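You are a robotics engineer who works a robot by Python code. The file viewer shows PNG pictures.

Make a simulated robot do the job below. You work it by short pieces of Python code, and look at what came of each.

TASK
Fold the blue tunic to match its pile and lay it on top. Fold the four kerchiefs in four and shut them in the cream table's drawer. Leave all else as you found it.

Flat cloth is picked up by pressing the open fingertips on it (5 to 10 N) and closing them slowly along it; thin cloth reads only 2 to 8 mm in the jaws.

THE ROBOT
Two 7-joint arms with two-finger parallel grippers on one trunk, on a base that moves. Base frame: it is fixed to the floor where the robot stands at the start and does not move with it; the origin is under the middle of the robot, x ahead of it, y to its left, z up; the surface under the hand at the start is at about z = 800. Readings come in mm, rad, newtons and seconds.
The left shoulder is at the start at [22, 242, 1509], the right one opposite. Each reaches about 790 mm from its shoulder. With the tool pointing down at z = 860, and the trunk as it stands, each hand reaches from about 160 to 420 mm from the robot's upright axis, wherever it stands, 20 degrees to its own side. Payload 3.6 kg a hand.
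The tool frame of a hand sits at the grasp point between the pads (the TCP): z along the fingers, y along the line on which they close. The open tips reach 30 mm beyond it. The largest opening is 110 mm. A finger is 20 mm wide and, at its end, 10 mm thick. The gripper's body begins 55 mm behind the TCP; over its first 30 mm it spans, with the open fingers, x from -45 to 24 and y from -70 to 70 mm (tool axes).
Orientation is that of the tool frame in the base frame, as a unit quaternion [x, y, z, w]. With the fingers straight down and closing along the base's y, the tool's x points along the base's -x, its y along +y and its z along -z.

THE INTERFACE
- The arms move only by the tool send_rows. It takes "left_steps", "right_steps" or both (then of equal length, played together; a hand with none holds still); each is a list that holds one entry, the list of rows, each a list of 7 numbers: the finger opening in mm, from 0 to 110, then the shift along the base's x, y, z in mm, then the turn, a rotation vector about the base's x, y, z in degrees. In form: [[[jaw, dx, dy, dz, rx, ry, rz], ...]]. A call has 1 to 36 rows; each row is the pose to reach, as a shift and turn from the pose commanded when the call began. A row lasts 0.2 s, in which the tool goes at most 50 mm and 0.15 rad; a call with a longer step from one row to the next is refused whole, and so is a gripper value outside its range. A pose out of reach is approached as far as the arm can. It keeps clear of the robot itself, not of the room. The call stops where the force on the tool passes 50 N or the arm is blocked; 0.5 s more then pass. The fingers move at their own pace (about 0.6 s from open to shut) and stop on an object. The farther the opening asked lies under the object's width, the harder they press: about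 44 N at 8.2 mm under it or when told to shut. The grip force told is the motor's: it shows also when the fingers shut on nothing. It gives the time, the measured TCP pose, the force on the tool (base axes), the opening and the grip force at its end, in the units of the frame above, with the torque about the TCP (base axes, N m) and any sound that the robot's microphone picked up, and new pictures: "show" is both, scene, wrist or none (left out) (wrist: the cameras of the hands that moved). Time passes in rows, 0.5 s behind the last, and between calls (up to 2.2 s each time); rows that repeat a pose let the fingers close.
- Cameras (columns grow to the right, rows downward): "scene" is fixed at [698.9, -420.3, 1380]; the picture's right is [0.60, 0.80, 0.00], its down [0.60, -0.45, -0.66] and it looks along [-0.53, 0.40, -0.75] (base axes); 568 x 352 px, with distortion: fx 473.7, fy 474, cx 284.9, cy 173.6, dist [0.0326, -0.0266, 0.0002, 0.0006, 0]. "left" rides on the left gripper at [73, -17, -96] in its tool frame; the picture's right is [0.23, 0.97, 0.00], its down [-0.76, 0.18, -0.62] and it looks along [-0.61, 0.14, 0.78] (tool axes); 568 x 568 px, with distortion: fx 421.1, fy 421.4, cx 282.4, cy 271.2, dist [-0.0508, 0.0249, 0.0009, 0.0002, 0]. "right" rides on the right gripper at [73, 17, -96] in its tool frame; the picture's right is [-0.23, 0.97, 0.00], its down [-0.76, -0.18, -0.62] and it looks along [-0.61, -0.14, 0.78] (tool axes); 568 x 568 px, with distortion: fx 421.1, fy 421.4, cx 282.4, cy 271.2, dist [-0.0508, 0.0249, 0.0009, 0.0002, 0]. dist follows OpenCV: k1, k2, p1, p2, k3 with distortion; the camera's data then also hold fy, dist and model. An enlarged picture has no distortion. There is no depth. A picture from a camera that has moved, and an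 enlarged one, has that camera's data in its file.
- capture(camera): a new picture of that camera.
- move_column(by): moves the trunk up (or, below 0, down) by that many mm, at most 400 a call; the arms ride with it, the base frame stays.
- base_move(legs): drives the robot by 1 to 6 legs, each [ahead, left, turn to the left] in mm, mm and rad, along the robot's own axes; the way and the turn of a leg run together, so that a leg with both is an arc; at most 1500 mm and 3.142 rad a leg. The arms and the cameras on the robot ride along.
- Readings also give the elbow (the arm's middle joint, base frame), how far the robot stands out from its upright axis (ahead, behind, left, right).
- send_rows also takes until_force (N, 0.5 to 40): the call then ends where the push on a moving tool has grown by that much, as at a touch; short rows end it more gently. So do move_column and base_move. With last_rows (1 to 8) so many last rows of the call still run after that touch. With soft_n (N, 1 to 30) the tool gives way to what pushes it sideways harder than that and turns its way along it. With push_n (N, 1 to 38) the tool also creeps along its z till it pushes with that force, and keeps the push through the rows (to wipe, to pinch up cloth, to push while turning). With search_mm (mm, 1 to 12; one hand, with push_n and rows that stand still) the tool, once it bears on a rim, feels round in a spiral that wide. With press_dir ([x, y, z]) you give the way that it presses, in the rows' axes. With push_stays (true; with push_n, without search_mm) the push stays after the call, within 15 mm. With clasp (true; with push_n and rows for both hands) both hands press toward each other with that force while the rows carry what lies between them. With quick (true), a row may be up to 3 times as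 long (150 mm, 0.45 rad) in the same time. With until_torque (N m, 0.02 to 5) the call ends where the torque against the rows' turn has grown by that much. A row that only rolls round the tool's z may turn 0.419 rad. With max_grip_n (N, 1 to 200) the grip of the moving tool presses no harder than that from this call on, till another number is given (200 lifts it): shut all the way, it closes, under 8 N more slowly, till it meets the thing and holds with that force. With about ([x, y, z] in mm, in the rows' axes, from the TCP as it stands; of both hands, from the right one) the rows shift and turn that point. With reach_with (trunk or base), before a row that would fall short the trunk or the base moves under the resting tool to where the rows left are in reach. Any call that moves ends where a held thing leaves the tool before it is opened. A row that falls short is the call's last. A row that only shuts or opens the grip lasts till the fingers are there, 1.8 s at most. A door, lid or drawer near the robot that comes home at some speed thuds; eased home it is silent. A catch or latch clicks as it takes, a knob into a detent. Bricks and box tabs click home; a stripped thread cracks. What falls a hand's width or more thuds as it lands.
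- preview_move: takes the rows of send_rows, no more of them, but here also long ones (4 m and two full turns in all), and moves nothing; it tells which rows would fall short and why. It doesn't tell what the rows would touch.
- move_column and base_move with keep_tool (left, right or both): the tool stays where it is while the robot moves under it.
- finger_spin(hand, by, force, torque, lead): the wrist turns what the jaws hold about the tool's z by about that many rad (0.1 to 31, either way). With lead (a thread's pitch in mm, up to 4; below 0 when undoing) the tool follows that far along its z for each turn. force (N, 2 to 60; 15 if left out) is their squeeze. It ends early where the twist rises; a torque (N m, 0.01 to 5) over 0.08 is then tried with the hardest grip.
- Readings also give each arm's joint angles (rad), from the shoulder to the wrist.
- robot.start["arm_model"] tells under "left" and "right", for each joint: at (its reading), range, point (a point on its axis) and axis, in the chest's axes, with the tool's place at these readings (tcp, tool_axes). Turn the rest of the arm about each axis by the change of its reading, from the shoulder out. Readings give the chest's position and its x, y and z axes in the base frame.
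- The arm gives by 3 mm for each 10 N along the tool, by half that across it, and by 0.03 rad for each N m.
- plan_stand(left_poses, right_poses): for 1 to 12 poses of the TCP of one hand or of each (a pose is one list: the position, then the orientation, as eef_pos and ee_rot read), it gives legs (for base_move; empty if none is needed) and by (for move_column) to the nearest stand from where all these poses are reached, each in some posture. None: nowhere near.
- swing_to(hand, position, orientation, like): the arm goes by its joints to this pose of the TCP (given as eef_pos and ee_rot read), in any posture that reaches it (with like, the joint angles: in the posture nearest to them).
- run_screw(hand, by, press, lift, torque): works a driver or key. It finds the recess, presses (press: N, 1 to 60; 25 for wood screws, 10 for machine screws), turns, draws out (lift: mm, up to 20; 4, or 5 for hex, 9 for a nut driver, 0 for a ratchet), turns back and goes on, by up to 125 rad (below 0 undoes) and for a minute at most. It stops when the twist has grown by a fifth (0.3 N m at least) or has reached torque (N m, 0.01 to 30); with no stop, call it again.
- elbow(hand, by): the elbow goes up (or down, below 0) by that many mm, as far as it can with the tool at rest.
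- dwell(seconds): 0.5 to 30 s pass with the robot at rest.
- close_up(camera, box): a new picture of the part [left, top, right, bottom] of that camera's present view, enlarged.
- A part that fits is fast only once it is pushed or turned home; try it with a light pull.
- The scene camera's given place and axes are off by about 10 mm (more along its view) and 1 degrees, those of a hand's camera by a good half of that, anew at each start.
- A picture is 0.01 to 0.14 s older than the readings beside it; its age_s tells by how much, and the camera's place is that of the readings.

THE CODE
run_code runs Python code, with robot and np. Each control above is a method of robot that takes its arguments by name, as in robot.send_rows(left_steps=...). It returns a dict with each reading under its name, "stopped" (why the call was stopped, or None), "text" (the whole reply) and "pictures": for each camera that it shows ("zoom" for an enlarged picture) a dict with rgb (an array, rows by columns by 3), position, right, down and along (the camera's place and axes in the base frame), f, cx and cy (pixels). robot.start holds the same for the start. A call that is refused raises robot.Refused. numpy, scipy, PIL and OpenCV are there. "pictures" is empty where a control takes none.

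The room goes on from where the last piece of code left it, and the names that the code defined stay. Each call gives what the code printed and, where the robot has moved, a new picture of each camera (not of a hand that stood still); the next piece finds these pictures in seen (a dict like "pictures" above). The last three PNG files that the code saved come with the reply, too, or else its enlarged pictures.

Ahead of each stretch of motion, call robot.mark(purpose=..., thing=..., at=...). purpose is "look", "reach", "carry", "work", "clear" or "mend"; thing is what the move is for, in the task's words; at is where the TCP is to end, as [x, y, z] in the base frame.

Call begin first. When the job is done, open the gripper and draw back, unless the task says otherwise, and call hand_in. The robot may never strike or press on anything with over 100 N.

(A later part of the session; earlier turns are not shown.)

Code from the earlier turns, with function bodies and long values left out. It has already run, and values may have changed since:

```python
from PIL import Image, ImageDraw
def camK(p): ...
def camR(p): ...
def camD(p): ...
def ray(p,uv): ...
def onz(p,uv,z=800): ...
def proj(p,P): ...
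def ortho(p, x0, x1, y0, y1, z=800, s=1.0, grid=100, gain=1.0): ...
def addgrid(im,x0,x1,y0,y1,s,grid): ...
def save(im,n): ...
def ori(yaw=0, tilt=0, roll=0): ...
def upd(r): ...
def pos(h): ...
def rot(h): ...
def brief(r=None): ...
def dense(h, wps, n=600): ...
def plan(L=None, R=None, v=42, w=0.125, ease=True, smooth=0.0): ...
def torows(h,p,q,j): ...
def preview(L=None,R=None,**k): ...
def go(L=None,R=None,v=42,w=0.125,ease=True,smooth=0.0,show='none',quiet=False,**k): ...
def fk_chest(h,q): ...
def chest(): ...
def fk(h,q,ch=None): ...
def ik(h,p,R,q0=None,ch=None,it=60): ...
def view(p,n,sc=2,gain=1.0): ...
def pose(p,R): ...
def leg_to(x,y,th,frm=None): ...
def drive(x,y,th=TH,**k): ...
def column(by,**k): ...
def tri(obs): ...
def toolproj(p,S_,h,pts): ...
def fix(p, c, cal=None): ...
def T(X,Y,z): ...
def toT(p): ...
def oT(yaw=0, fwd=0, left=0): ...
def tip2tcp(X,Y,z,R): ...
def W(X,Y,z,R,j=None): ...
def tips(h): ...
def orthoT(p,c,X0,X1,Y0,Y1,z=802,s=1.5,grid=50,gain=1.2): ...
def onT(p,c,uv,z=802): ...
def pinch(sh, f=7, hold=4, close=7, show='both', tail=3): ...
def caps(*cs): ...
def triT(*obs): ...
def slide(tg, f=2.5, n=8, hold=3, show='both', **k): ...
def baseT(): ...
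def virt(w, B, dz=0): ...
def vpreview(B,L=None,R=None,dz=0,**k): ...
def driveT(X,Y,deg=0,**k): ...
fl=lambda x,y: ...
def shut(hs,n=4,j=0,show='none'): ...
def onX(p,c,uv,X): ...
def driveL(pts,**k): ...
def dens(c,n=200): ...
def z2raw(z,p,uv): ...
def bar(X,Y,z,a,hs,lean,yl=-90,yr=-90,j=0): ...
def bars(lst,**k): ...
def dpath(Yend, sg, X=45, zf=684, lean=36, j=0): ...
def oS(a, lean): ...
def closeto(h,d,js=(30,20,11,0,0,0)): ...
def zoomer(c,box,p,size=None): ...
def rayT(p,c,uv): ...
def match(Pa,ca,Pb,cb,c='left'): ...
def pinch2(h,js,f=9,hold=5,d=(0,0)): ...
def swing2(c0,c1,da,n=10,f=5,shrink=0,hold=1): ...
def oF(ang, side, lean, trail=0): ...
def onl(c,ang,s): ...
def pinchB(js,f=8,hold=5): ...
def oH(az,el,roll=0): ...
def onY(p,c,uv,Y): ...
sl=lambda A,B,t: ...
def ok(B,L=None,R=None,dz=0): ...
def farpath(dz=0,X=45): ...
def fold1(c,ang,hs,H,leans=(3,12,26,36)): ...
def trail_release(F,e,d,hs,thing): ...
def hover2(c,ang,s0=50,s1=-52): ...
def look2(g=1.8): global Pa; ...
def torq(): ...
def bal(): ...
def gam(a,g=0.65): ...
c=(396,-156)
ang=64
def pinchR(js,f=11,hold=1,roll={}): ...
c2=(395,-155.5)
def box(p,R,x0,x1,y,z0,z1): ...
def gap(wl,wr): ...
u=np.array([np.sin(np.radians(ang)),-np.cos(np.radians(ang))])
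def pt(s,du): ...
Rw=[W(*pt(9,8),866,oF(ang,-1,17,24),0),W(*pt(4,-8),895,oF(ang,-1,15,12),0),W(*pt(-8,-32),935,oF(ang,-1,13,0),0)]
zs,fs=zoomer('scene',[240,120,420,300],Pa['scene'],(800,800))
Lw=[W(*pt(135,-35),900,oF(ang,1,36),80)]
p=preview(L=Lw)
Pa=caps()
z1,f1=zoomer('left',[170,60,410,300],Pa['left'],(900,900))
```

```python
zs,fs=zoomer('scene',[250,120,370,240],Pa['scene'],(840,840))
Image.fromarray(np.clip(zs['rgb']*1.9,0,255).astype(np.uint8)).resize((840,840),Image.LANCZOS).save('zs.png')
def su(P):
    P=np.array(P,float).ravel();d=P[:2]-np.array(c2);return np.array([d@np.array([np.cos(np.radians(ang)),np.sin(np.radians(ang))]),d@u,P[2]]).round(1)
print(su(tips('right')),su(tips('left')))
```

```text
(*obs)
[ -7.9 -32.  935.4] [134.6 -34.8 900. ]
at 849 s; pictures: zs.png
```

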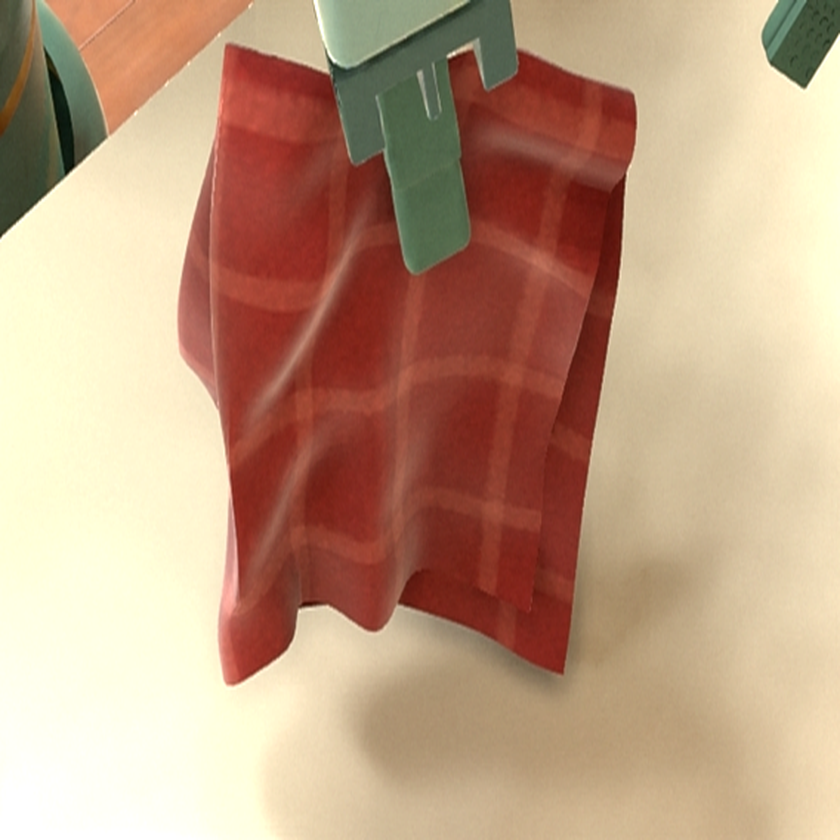

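```python
def sp(x,y): return (250+x/7,120+y/7)
def lp(x,y): return (170+x*240/900,60+y*240/900)
for nm,a,b in[('far inner corner',sp(565,673),lp(526,312)),('far outer corner',sp(532,610),lp(467,449))]:
    X,e=triT((Pa['scene'],'scene',a),(Pa['left'],'left',b));print(nm,su(X),e)
def onS(uv,s):
    o,d=rayT(Pa['left'],'left',uv);o_=su(o);d_=su(o+100*d)-o_;return (o_+d_*(s-o_[0])/d_[0]).round(1)
for nm,uv in[('near outer corner',lp(226,487)),('curl bottom',lp(270,545)),('curl apex',lp(342,625)),('near inner edge',lp(295,730)),('near inner edge up',lp(260,880)),('far inner edge',lp(420,620)),('far inner edge up',lp(385,820)),('near outer edge',lp(235,690))]:
    print(nm,[onS(uv,s).tolist() for s in(20,35,50)])
```

```text
far inner corner [ 25.3 -12.7 798. ] [3.7, 8.5]
far outer corner [ 16.3 -16.6 820.8] [2.5, 5.5]
near outer corner [[20.0, -54.3, 837.0], [35.0, -54.2, 844.2], [50.0, -54.1, 851.5]]
curl bottom [[20.0, -45.1, 846.0], [35.0, -45.5, 852.7], [50.0, -46.0, 859.4]]
curl apex [[20.0, -31.0, 857.5], [35.0, -32.4, 863.5], [50.0, -33.7, 869.5]]
near inner edge [[20.0, -36.0, 877.3], [35.0, -37.0, 882.1], [50.0, -38.1, 886.9]]
near inner edge up [[20.0, -37.7, 903.1], [35.0, -38.7, 906.3], [50.0, -39.6, 909.6]]
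far inner edge [[20.0, -18.2, 854.1], [35.0, -20.3, 860.3], [50.0, -22.4, 866.5]]
far inner edge up [[20.0, -19.1, 889.7], [35.0, -21.2, 893.7], [50.0, -23.2, 897.8]]
near outer edge [[20.0, -46.9, 872.6], [35.0, -47.3, 877.7], [50.0, -47.6, 882.7]]
at 849 s; pictures: none, as the robot has not moved
```

```python
robot.mark(purpose='mend',thing='red kerchief',at=[float(x) for x in T(*pt(-8,-88),942)])
Rw=[W(*pt(-8,-48),921,oF(ang,-1,13,0),0),W(*pt(-8,-88),912,oF(ang,-1,13,0),0)]
Lw=[W(*pt(130,-48),895,oF(ang,1,36),80),W(*pt(120,-85),885,oF(ang,1,36),80)]
p=preview(L=Lw,R=Rw);print(p['text'][:200])
r=go(L=Lw,R=Rw,v=14,smooth=0.5,quiet=True)
Pa=caps()
z1,f1=zoomer('left',[150,60,430,340],Pa['left'],(800,800))
zs,fs=zoomer('scene',[220,110,370,260],Pa['scene'],(800,800))
Image.fromarray(np.hstack([np.array(Image.fromarray(np.clip(z['rgb']*g,0,255).astype(np.uint8)).resize((800,800),Image.LANCZOS)) for z,g in((z1,1.9),(zs,1.8))])).save('z1.png')
```

```text
2 rows: every row is in reach
every row is in reach
at 850 s; pictures: scene, right, left, z1.png
```

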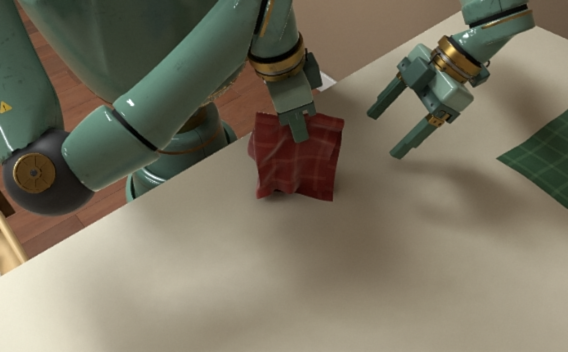

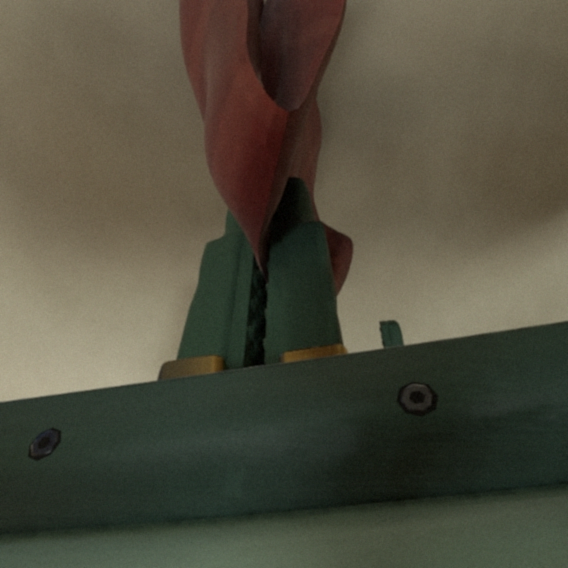

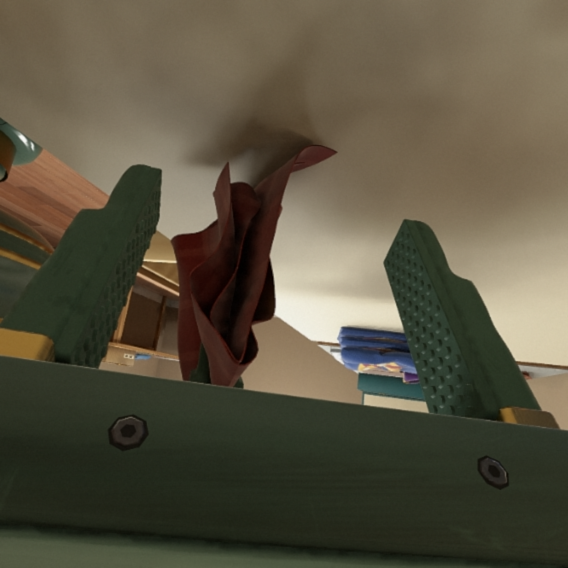

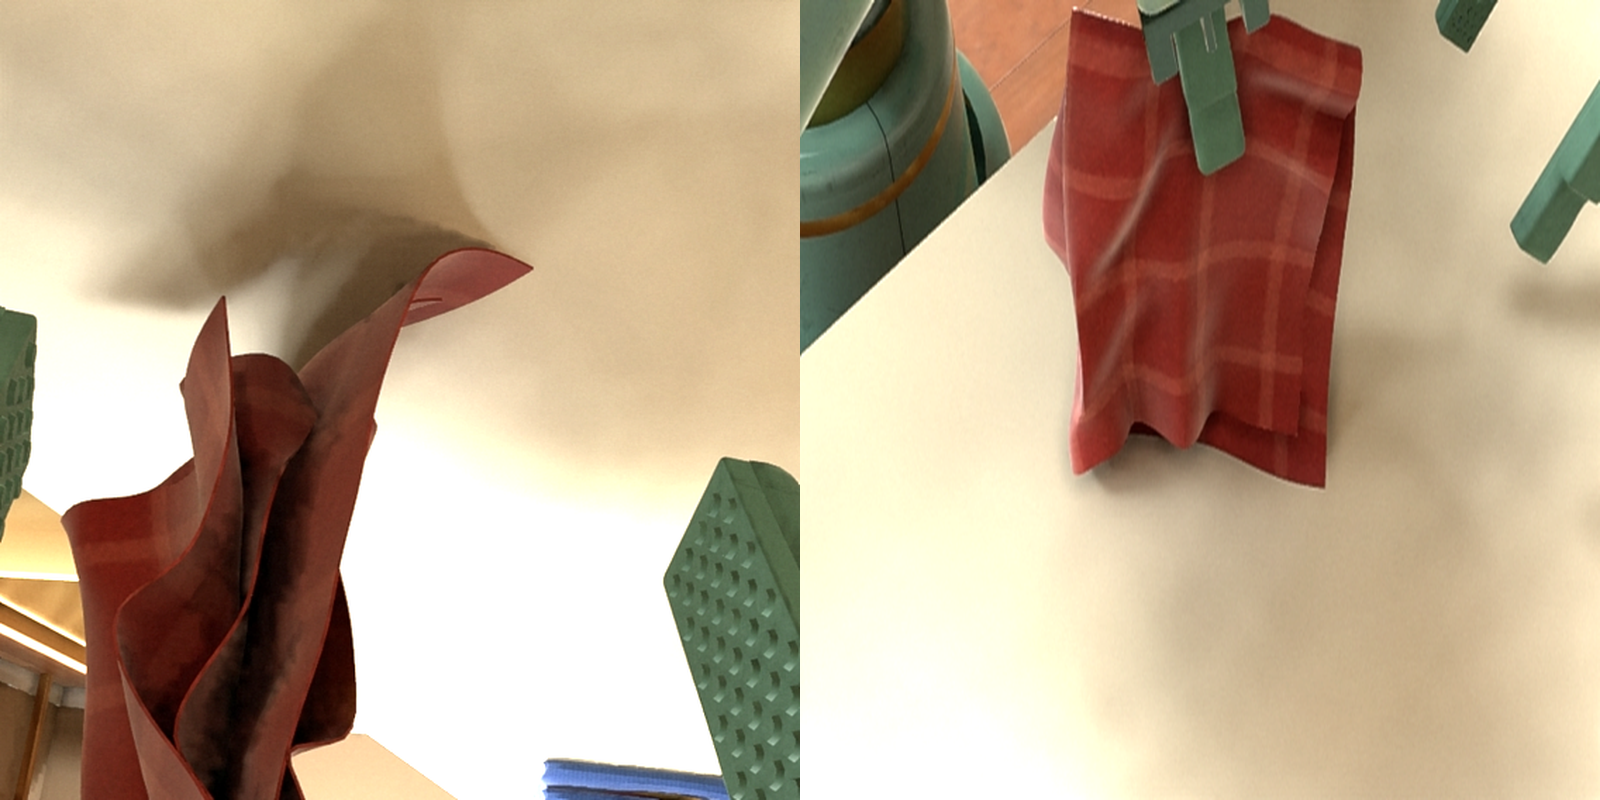

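```python
def lp(x,y): return (150+x*280/800,60+y*280/800)
def sp(x,y): return (220+(x-800)*150/800,110+y*150/800)
print('far inner corner',su(onT(Pa['left'],'left',lp(532,267),802)),su(onT(Pa['scene'],'scene',sp(1325,487),802)))
print('far inner edge on table',su(onT(Pa['left'],'left',lp(465,249),802)))
for nm,uv in[('near outer corner',lp(224,297)),('curl bottom',lp(260,353)),('curl apex',lp(318,413)),('far inner edge',lp(390,350)),('far inner edge up',lp(360,490)),('far inner bottom edge',lp(300,365))]:
    print(nm,[onS(uv,s).tolist() for s in(-10,20,35,50)])
print(su(tips('right')),su(tips('left')))
```

```text
far inner corner [ 40.6 -47.5 802. ] [ 13.  -48.5 802. ]
far inner edge on table [ 41.4 -62.2 802. ]
near outer corner [[-10.0, -109.0, 795.9], [20.0, -108.4, 812.5], [35.0, -108.1, 820.9], [50.0, -107.8, 829.2]]
curl bottom [[-10.0, -98.3, 808.4], [20.0, -98.9, 823.6], [35.0, -99.2, 831.2], [50.0, -99.5, 838.8]]
curl apex [[-10.0, -82.5, 820.7], [20.0, -84.9, 834.5], [35.0, -86.1, 841.4], [50.0, -87.3, 848.3]]
far inner edge [[-10.0, -67.3, 800.4], [20.0, -71.5, 816.5], [35.0, -73.5, 824.6], [50.0, -75.6, 832.7]]
far inner edge up [[-10.0, -69.8, 838.0], [20.0, -73.7, 849.8], [35.0, -75.6, 855.7], [50.0, -77.5, 861.7]]
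far inner bottom edge [[-10.0, -88.3, 809.4], [20.0, -90.1, 824.5], [35.0, -90.9, 832.1], [50.0, -91.8, 839.6]]
[ -8.  -88.  911.9] [119.9 -85.3 885.4]
at 850 s; pictures: none, as the robot has not moved
```

```python
Image.fromarray(np.clip(Pa['scene']['rgb'][100:220,235:365]*1.8,0,255).astype(np.uint8)).resize((130*7,120*7),Image.BICUBIC).save('zs.png')
X,e=triT((Pa['scene'],'scene',(332.5,201)),(Pa['left'],'left',lp(532,267)));print(su(X),e)
for uv in[(332.5,201),(257,199),(292,194)]: print(su(onT(Pa['scene'],'scene',uv,802)))
```

```text
[ 35.5 -46.  798.6] [0.1, 0.3]
[ 34.6 -43.4 802. ]
[-80.  -78.4 802. ]
[-23.4 -73.8 802. ]
at 850 s; pictures: zs.png
```

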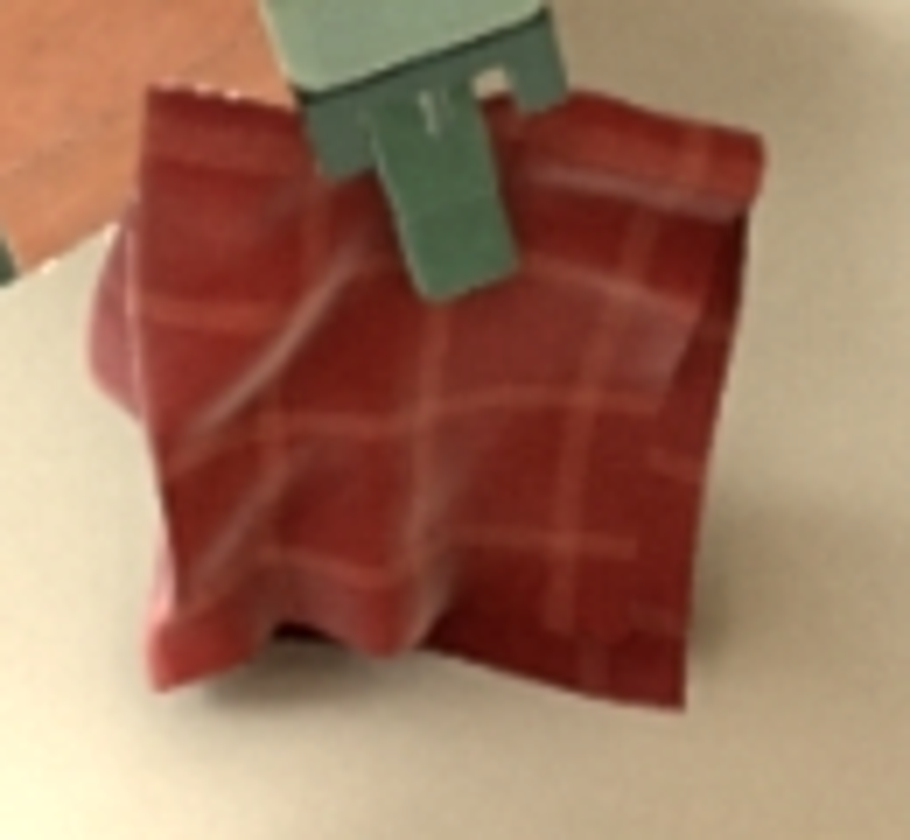

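```python
Rl=oF(ang,1,42,3)   # rolled a little so that the near finger is the lower one
robot.mark(purpose='mend',thing='red kerchief',at=[float(x) for x in T(*pt(42,-2),832)])
Lw=[W(*pt(70,-15),850,oF(ang,1,40,1),100),W(*pt(23,-2),818,Rl,100)]
p=preview(L=Lw);print(p['text'][:200])
r=go(L=Lw,v=22,smooth=0.5,quiet=True)
Pa=caps()
Image.fromarray(np.clip(Pa['scene']['rgb'][100:240,235:405]*1.8,0,255).astype(np.uint8)).resize((170*6,140*6),Image.BICUBIC).save('zs.png')
print(su(tips('left')))
```

```text
5 rows: every row is in reach
every row is in reach
[ 23.   -2.6 818.3]
at 853 s; pictures: scene, left, zs.png
```

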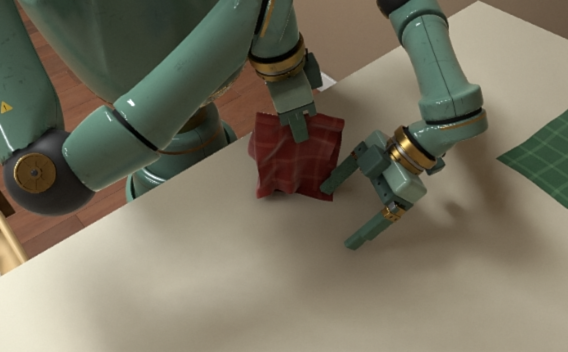

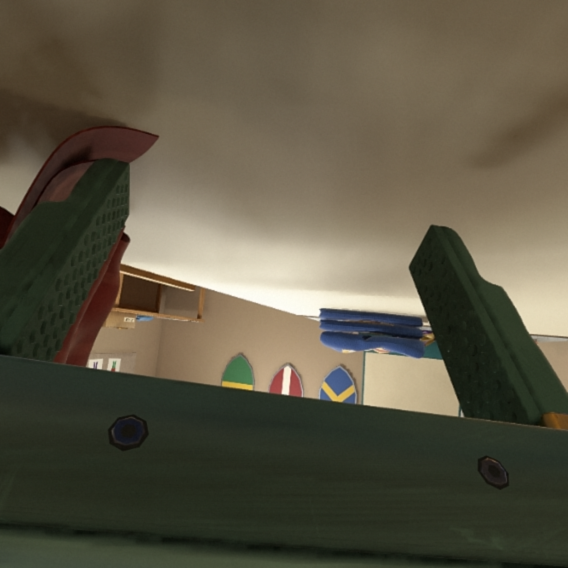

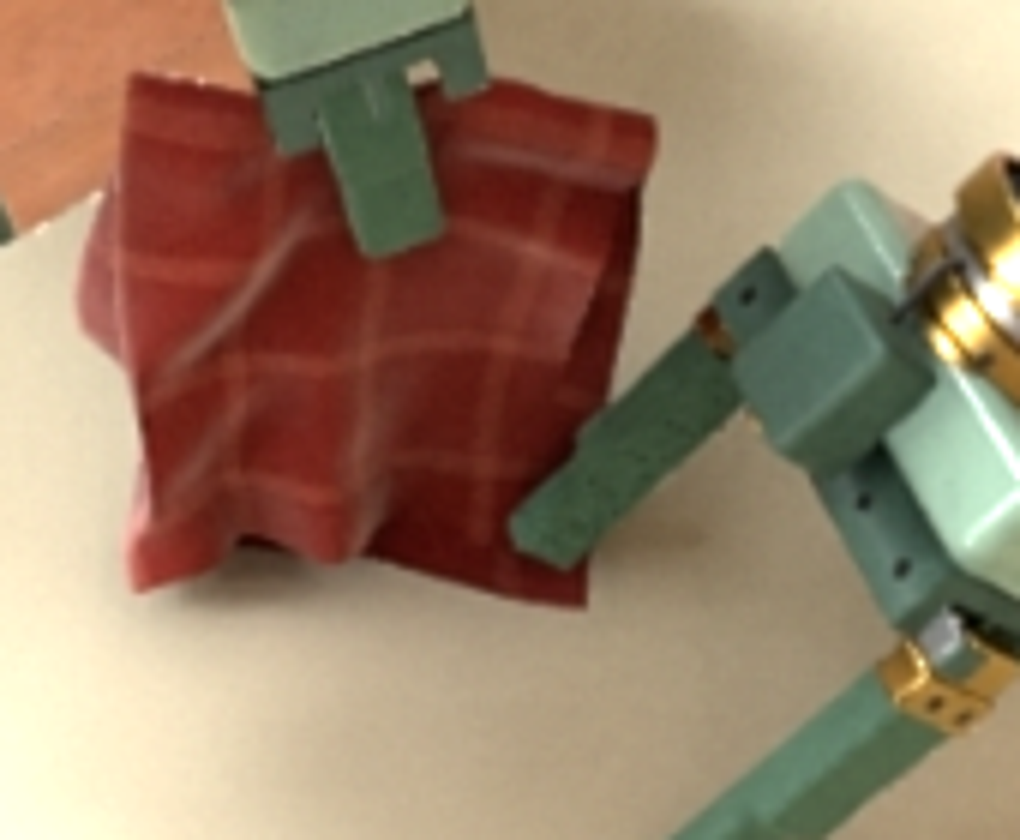

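```python
r=upd(robot.send_rows(left_steps=[[[100.,0.,0.,-2.*k,0.,0.,0.] for k in range(1,9)]],until_force=2.0));print(r['stopped']);torq()
r=go(R=[W(*pt(-8,-104),908,oF(ang,-1,13,0),0),W(*pt(-8,-120),901,oF(ang,-1,13,-4),0)],v=8,quiet=True);torq()
Pa=caps()
Image.fromarray(np.clip(Pa['scene']['rgb'][90:230,215:385]*1.8,0,255).astype(np.uint8)).resize((170*6,140*6),Image.BICUBIC).save('zs.png')
Image.fromarray(np.hstack([np.clip(Pa['left']['rgb']*1.9,0,255).astype(np.uint8),np.clip(Pa['right']['rgb']*1.9,0,255).astype(np.uint8)])).save('hands.png')
```

```text
stopped in row 5 (left hand): the force on the tool changed by as much as was asked; the commanded pose now lies on the row's line, as far along as the tool got
left F [ 0.4 -0.5  1.9] Ttool [ 0.18  0.03 -0.08] [ 403.  -133.8  811.2] 99.5
right F [-0.5 -0.2  0.3] Ttool [ 0.12 -0.03 -0.03] [ 312.5 -123.6  911.6] 2.6
left F [ 0.4 -0.6  1.8] Ttool [ 0.17  0.02 -0.07] [ 403.  -133.7  811.2] 99.5
right F [-0.  -0.2  0.2] Ttool [ 0.06 -0.02 -0.03] [ 283.4 -109.7  901.2] 2.6
at 856 s; pictures: scene, right, left, zs.png, hands.png
```

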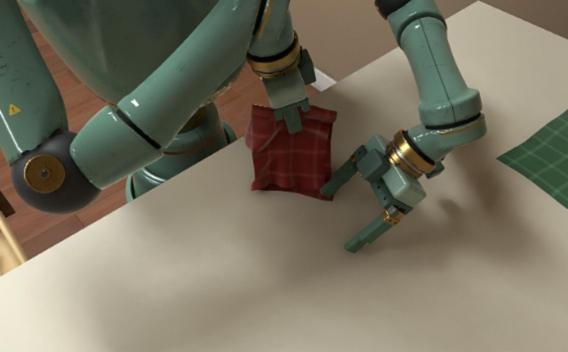

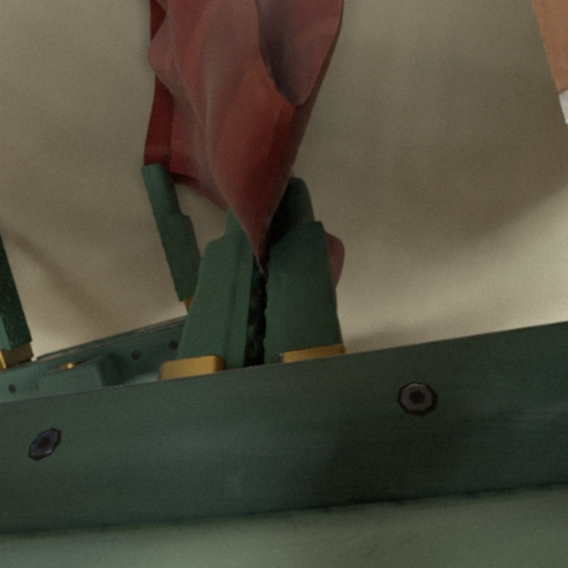

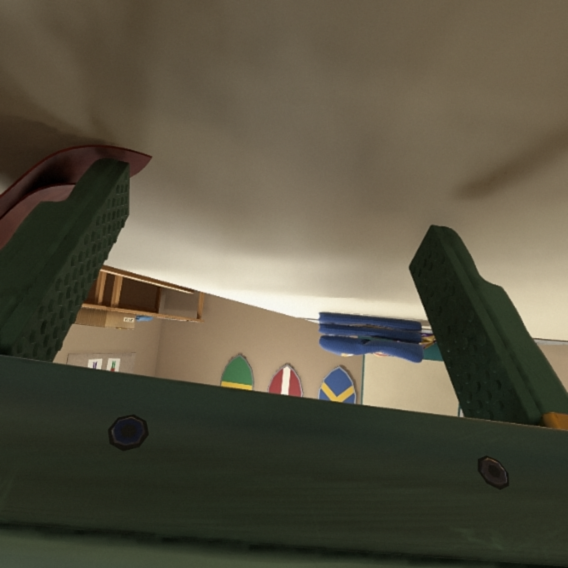

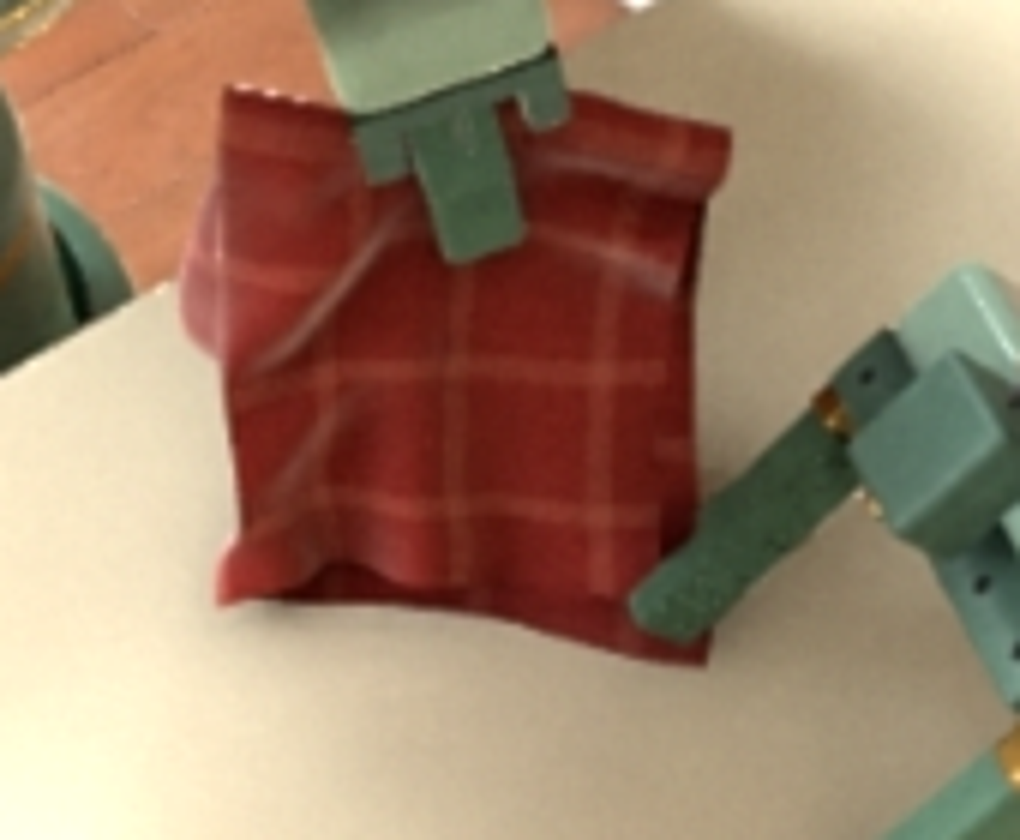

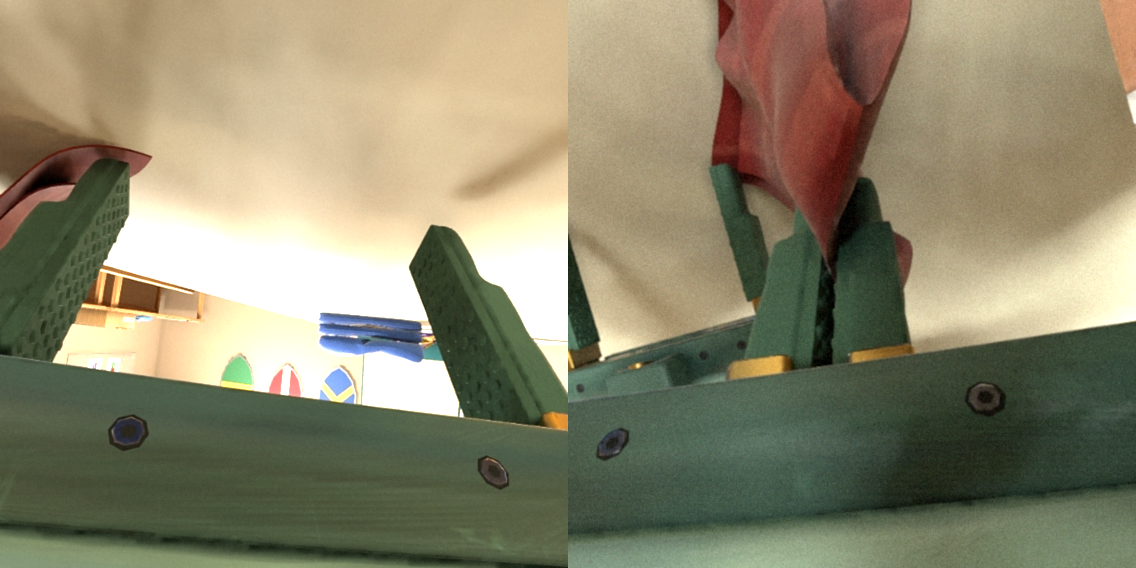

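```python
r=go(R=[W(*pt(-8,-127),900,oF(ang,-1,13,-8),0),W(*pt(-8,-116),910,oF(ang,-1,13,-6),0)],v=7,quiet=True);torq()
robot.mark(purpose='clear',thing='red kerchief',at=[float(x) for x in T(*pt(140,-105),920)])
Lw=[W(*pt(40,-2),826,Rl,100),W(*pt(110,-50),865,oF(ang,1,38,1),90),W(*pt(130,-105),895,oF(ang,1,36),80)]
Rw=[W(*pt(-8,-115),914,oF(ang,-1,13,-5),0),W(*pt(-8,-110),930,oF(ang,-1,12,-2),0),W(*pt(-8,-108),945,oF(ang,-1,10,0),0)]
p=preview(L=Lw,R=Rw);print(p['text'][:200])
r=go(L=Lw,R=Rw,v=24,smooth=0.5,quiet=True)
Pa=caps()
z1,f1=zoomer('left',[150,60,430,340],Pa['left'],(800,800))
Image.fromarray(np.clip(z1['rgb']*1.9,0,255).astype(np.uint8)).resize((800,800),Image.LANCZOS).save('z1.png')
```

```text
left F [ 0.5 -0.4  2. ] Ttool [ 0.17  0.01 -0.07] [ 403.1 -133.6  811.1] 99.5
right F [-0.4 -0.2  0. ] Ttool [ 0.13 -0.02 -0.01] [ 287.6 -112.1  909.7] 2.6
6 rows: every row is in reach
every row is in reach
at 859 s; pictures: scene, right, left, z1.png
```

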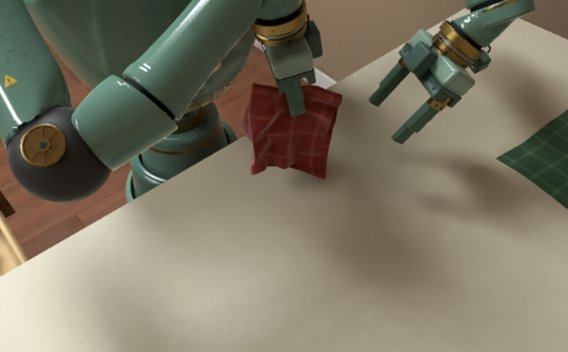

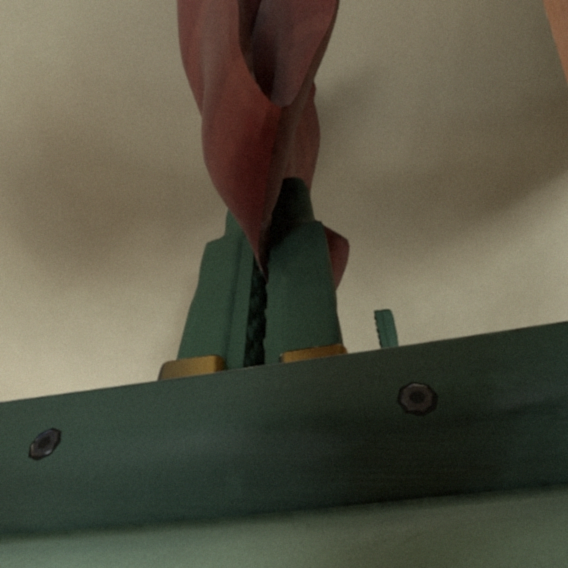

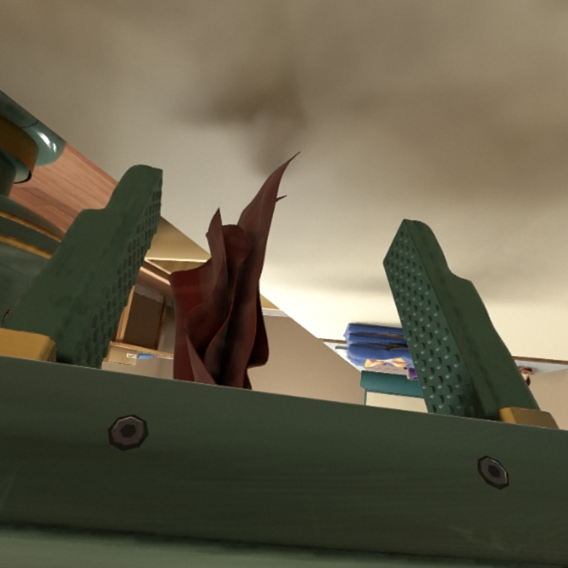

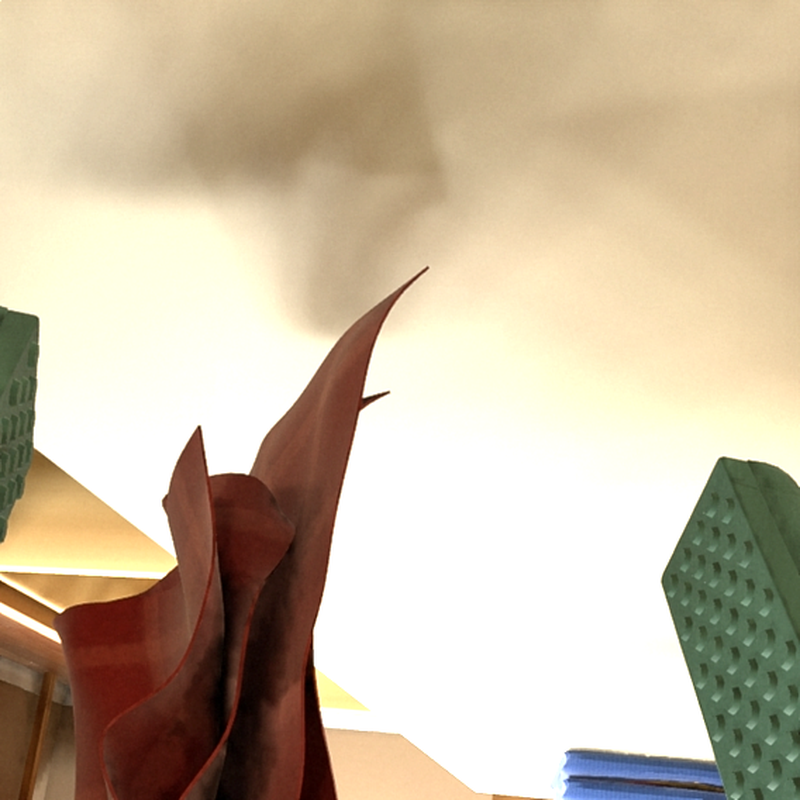

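```python
Rl=oF(ang,1,64)
Lw=[W(*pt(85,-134),955,Rl,50),W(*pt(10,-134),918,Rl,50),W(*pt(60,-134),865,Rl,10)]
Rw=[W(*pt(-8,-108),985,oF(ang,-1,10,0),0)]*3
p=preview(L=Lw,R=Rw);print(p['text'][:400],[gap(a,b) for a,b in zip(Lw,Rw)])
Pold=Pa;zold,fold_=z1,f1
```

```text
9 rows: every row is in reach
every row is in reach [np.float64(82.0), np.float64(55.5), np.float64(123.0)]
at 859 s; pictures: scene
```

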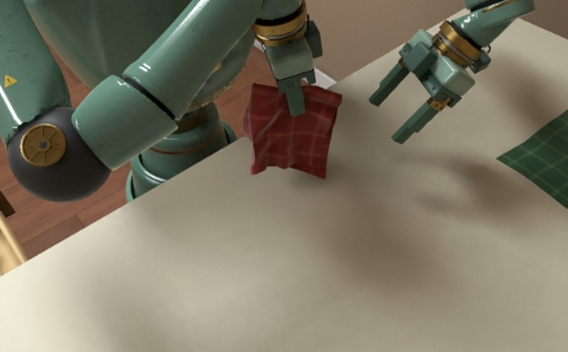

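```python
robot.mark(purpose='mend',thing='red kerchief',at=[float(x) for x in T(*pt(112,-134),968)])
r=go(L=[W(*pt(88,-134),955,Rl,50)],R=[W(*pt(-8,-108),985,oF(ang,-1,10,0),0)],v=25,quiet=True)
Pa=caps();torq()
z1,f1=zoomer('left',[190,0,470,280],Pa['left'],(900,900))
Image.fromarray(np.clip(z1['rgb']*2.1,0,255).astype(np.uint8)).resize((900,900),Image.LANCZOS).save('z1.png')
```

```text
left F [ 1.  -0.5  0.1] Ttool [ 0.16  0.02 -0.01] [313.  -17.4 955.6] 49.9
right F [-0.3 -0.3  0. ] Ttool [ 0.07 -0.05 -0.01] [ 294.9 -115.4  984.7] 2.6
at 861 s; pictures: scene, right, left, z1.png
```

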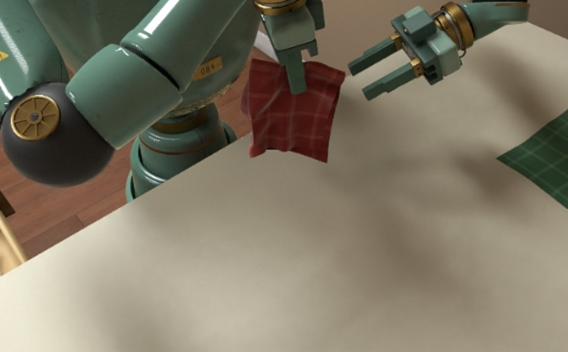

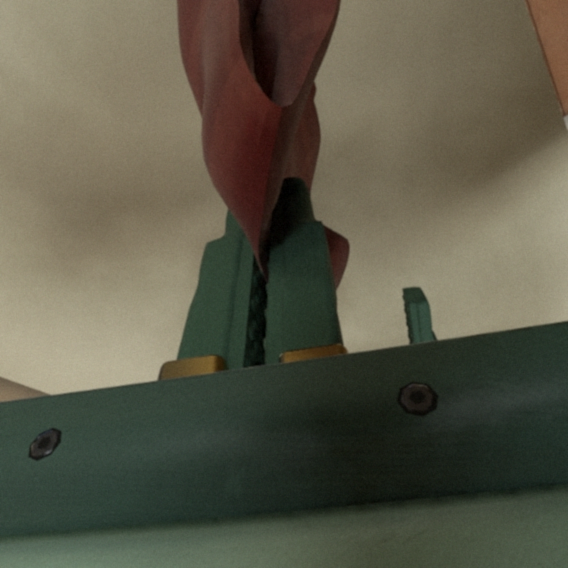

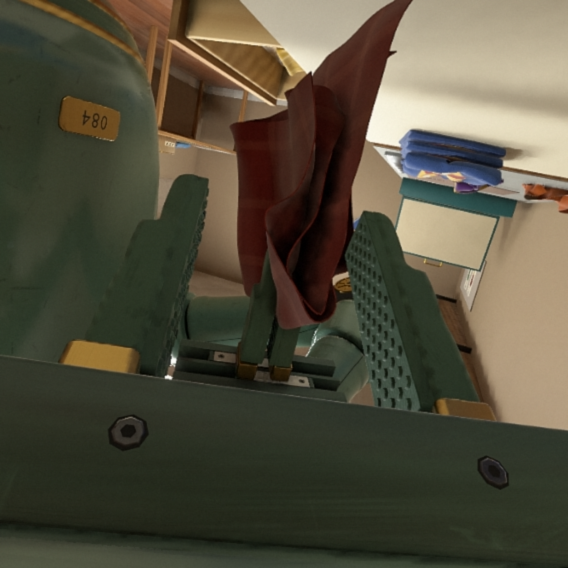

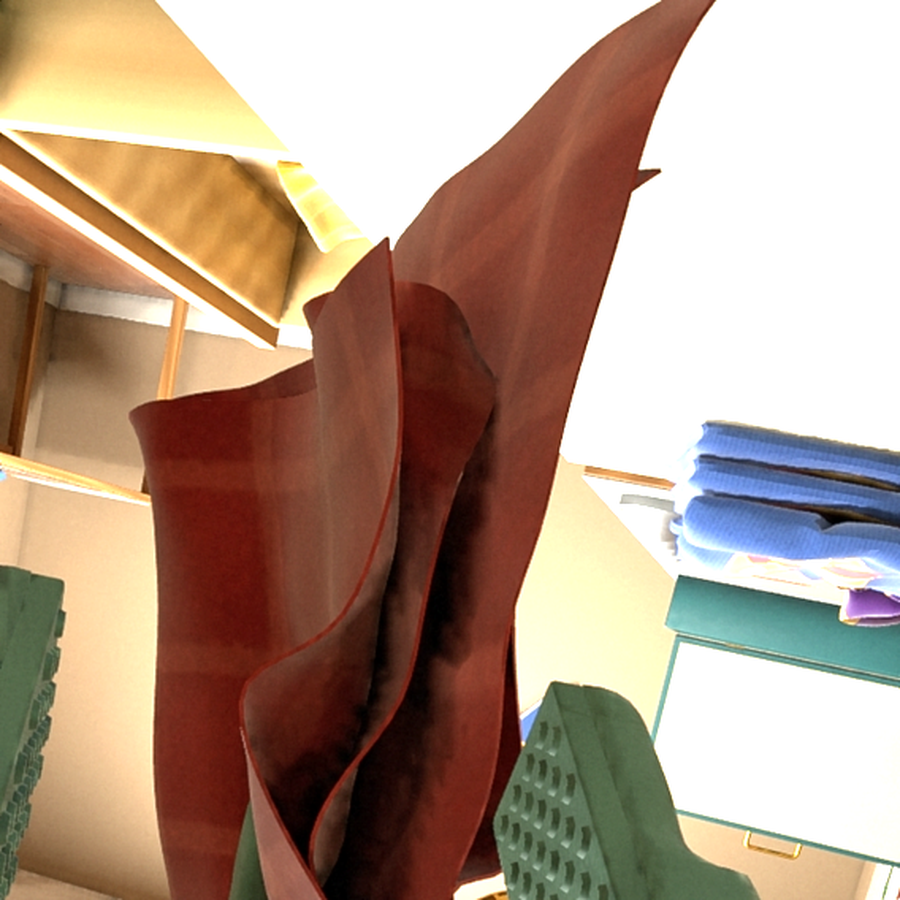

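```python
def tri2(a,b):
    o1,d1=rayT(Pold['left'],'left',np.ravel(fold_(*a)));o1=o1+np.array([0,0,40.])
    o2,d2=rayT(Pa['left'],'left',np.ravel(f1(*b)))
    t=np.linalg.lstsq(np.array([d1,-d2]).T,o2-o1,rcond=None)[0];p1=o1+t[0]*d1;p2=o2+t[1]*d2
    return su((p1+p2)/2),round(float(np.linalg.norm(p1-p2)),1)
for nm,a,b in[('near outer corner',(200,427),(387,238)),('curl apex',(293,530),(497,385)),('far outer corner',(389,393),(661,172)),('near outer bulge',(105,750),(243,700)),('near inner edge bend',(236,725),(405,690)),('folded corner near',(55,617),(130,413))]:
    print(nm,tri2(a,b))
for nm,uv in[('near inner edge',(462,475)),('near inner edge2',(430,580)),('near inner edge3',(405,690)),('far inner edge',(560,450)),('far inner edge2',(520,590)),('far inner edge3',(500,710)),('curl bottom',(420,284))]:
    print(nm,[onS(np.ravel(f1(*uv)),s).tolist() for s in(20,35,50)])
print(su(onT(Pa['scene'],'scene',(345,71),1000)))
```

```text
near outer corner (array([  38.2, -128.1,  894.9]), 0.4)
curl apex (array([  22.6, -105.2,  907.4]), 0.7)
far outer corner (array([ 29.6, -89.8, 875. ]), 0.1)
near outer bulge (array([  31.6, -134.9,  960.8]), 0.6)
near inner edge bend (array([  39.4, -112. ,  953.9]), 0.6)
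folded corner near (array([ -70.7, -160.9,  913.4]), 0.5)
near inner edge [[20.0, -106.8, 920.8], [35.0, -110.0, 922.4], [50.0, -113.3, 924.1]]
near inner edge2 [[20.0, -108.1, 937.3], [35.0, -111.3, 937.8], [50.0, -114.5, 938.2]]
near inner edge3 [[20.0, -108.3, 955.0], [35.0, -111.5, 954.2], [50.0, -114.6, 953.4]]
far inner edge [[20.0, -92.3, 913.9], [35.0, -96.6, 916.0], [50.0, -100.9, 918.1]]
far inner edge2 [[20.0, -93.4, 935.9], [35.0, -97.6, 936.5], [50.0, -101.8, 937.0]]
far inner edge3 [[20.0, -92.1, 955.2], [35.0, -96.4, 954.4], [50.0, -100.7, 953.6]]
curl bottom [[20.0, -119.3, 895.1], [35.0, -121.6, 898.6], [50.0, -124.0, 902.1]]
[  60.2 -107.7 1000. ]
at 861 s; pictures: none, as the robot has not moved
```

```python
def onU(cam,uv,uu):
    o,d=rayT(Pa[cam],cam,uv);o_=su(o);d_=su(o+100*d)-o_;return (o_+d_*(uu-o_[1])/d_[1]).round(1)
im=Pa['scene']['rgb'].astype(float);red=(im[...,0]>1.7*im[...,1])&(im[...,0]>40)
for y in(90,100,110,120,130,140,150,160):
    xs=np.where(red[y,300:348])[0]+300;print(y,xs.max(),onU('scene',(xs.max()+.5,y),-100))
```

```text
90 337 [  48.3 -100.   975.8]
100 335 [  46.6 -100.   958.5]
110 334 [  46.4 -100.   940.1]
120 332 [  44.9 -100.   921.7]
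130 329 [  41.6 -100.   902.7]
140 328 [  41.3 -100.   881.5]
150 327 [  40.6 -100.   860.2]
160 326 [  40.2 -100.   837.1]
at 861 s; pictures: none, as the robot has not moved
```

```python
def fp(s,upad,z,j=50): return W(*pt(s,upad-j/2),z,Rl,j)
Lw=[fp(56,-116,908),fp(35,-114,895),fp(31,-98,902),fp(28,-95,932)]
r=go(L=Lw,v=12,smooth=0.3,quiet=True)
def lookL():
    global Pa,z1,f1
    Pa=caps();torq()
    z1,f1=zoomer('left',[190,20,470,300],Pa['left'],(900,900))
    a=np.array(Image.fromarray(np.clip(z1['rgb']*2.1,0,255).astype(np.uint8)).resize((900,900),Image.LANCZOS))
    b=np.array(Image.fromarray(np.clip(Pa['scene']['rgb'][40:190,235:385]*1.8,0,255).astype(np.uint8)).resize((900,900),Image.BICUBIC))
    Image.fromarray(np.hstack([a,b])).save('z1.png')
lookL()
```

```text
left F [ 0.6 -0.5  0.1] Ttool [ 0.12  0.03 -0.01] [299.3 -78.1 931.8] 49.9
right F [-0.5  0.1  0.3] Ttool [ 0.11 -0.   -0.01] [ 294.1 -115.6  984.7] 2.6
at 863 s; pictures: scene, left, z1.png
```

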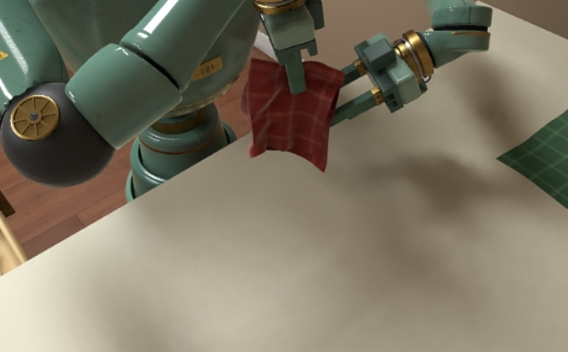

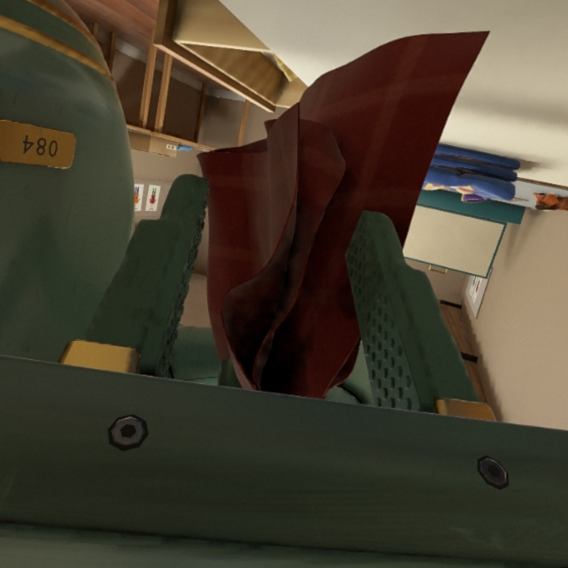

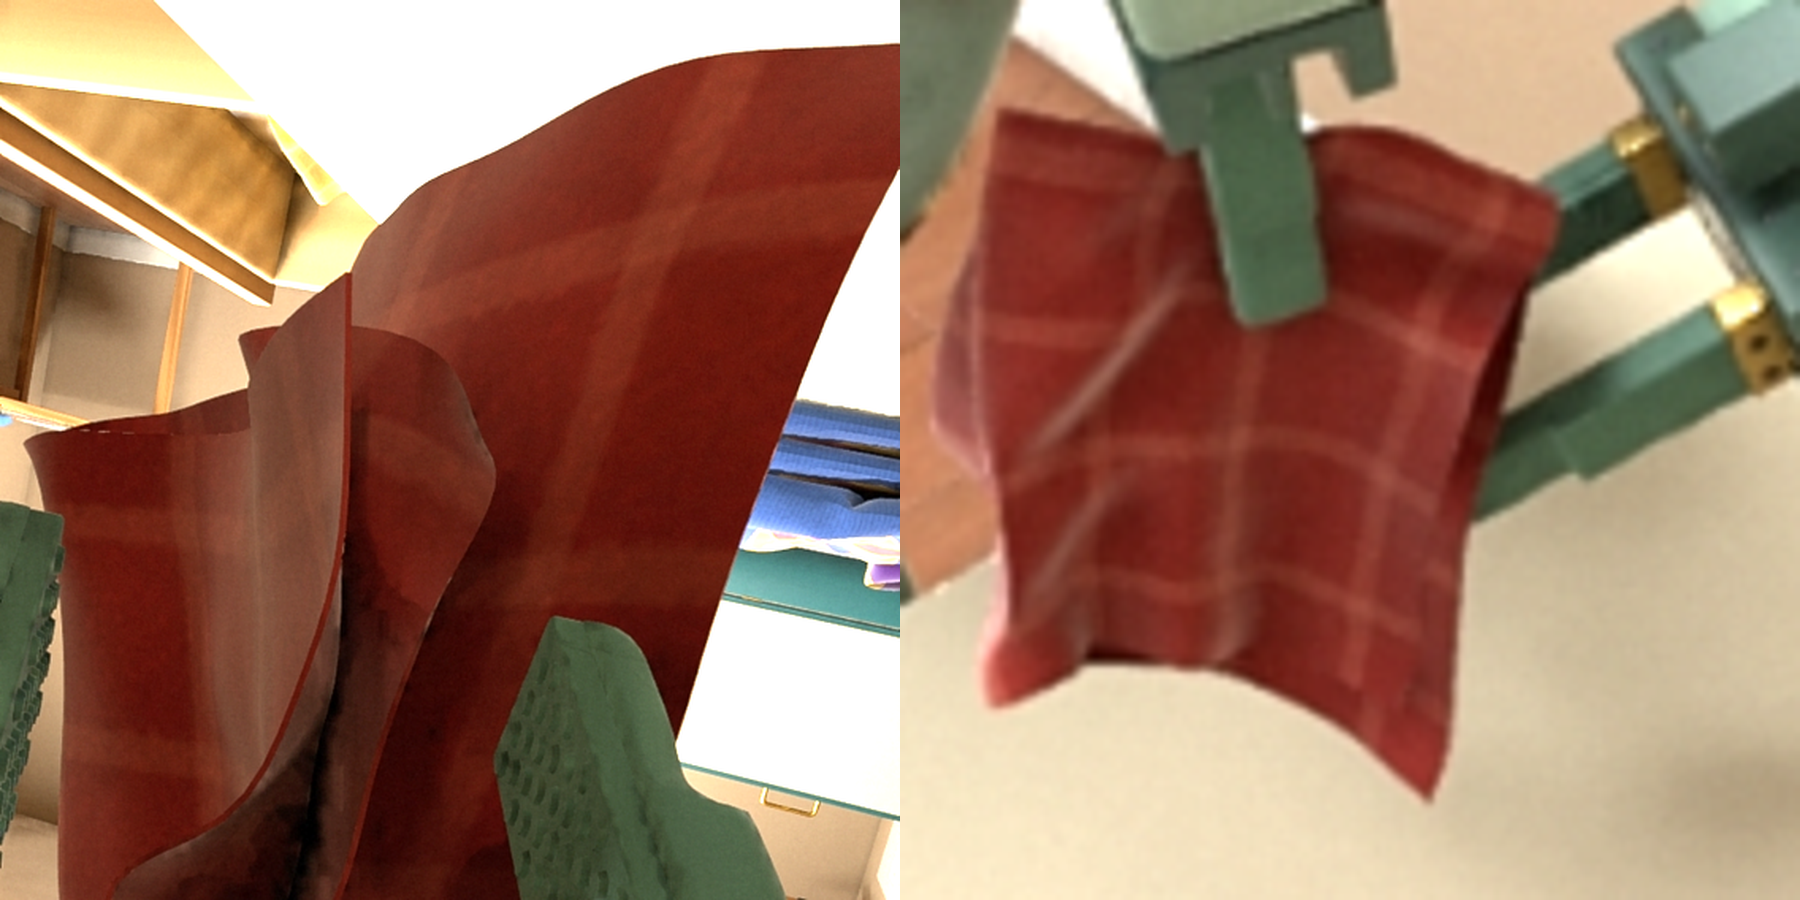

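```python
Lw=[fp(6,-100,932,44),fp(-4,-114,930,26),fp(-6,-119,918,18)]
print([gap(a,(pos('right'),rot('right'),0)) for a in Lw])
r=go(L=Lw,v=9,smooth=0.3,quiet=True)
lookL()
```

```text
[np.float64(40.8), np.float64(38.2), np.float64(48.1)]
left F [ 0.8 -0.5  0.4] Ttool [ 0.13  0.06 -0.01] [ 277.3 -104.7  917.8] 17.1
right F [-0.5 -0.1  0.4] Ttool [ 0.09 -0.01 -0.02] [ 294.1 -115.6  984.7] 2.6
at 865 s; pictures: scene, left, z1.png
```

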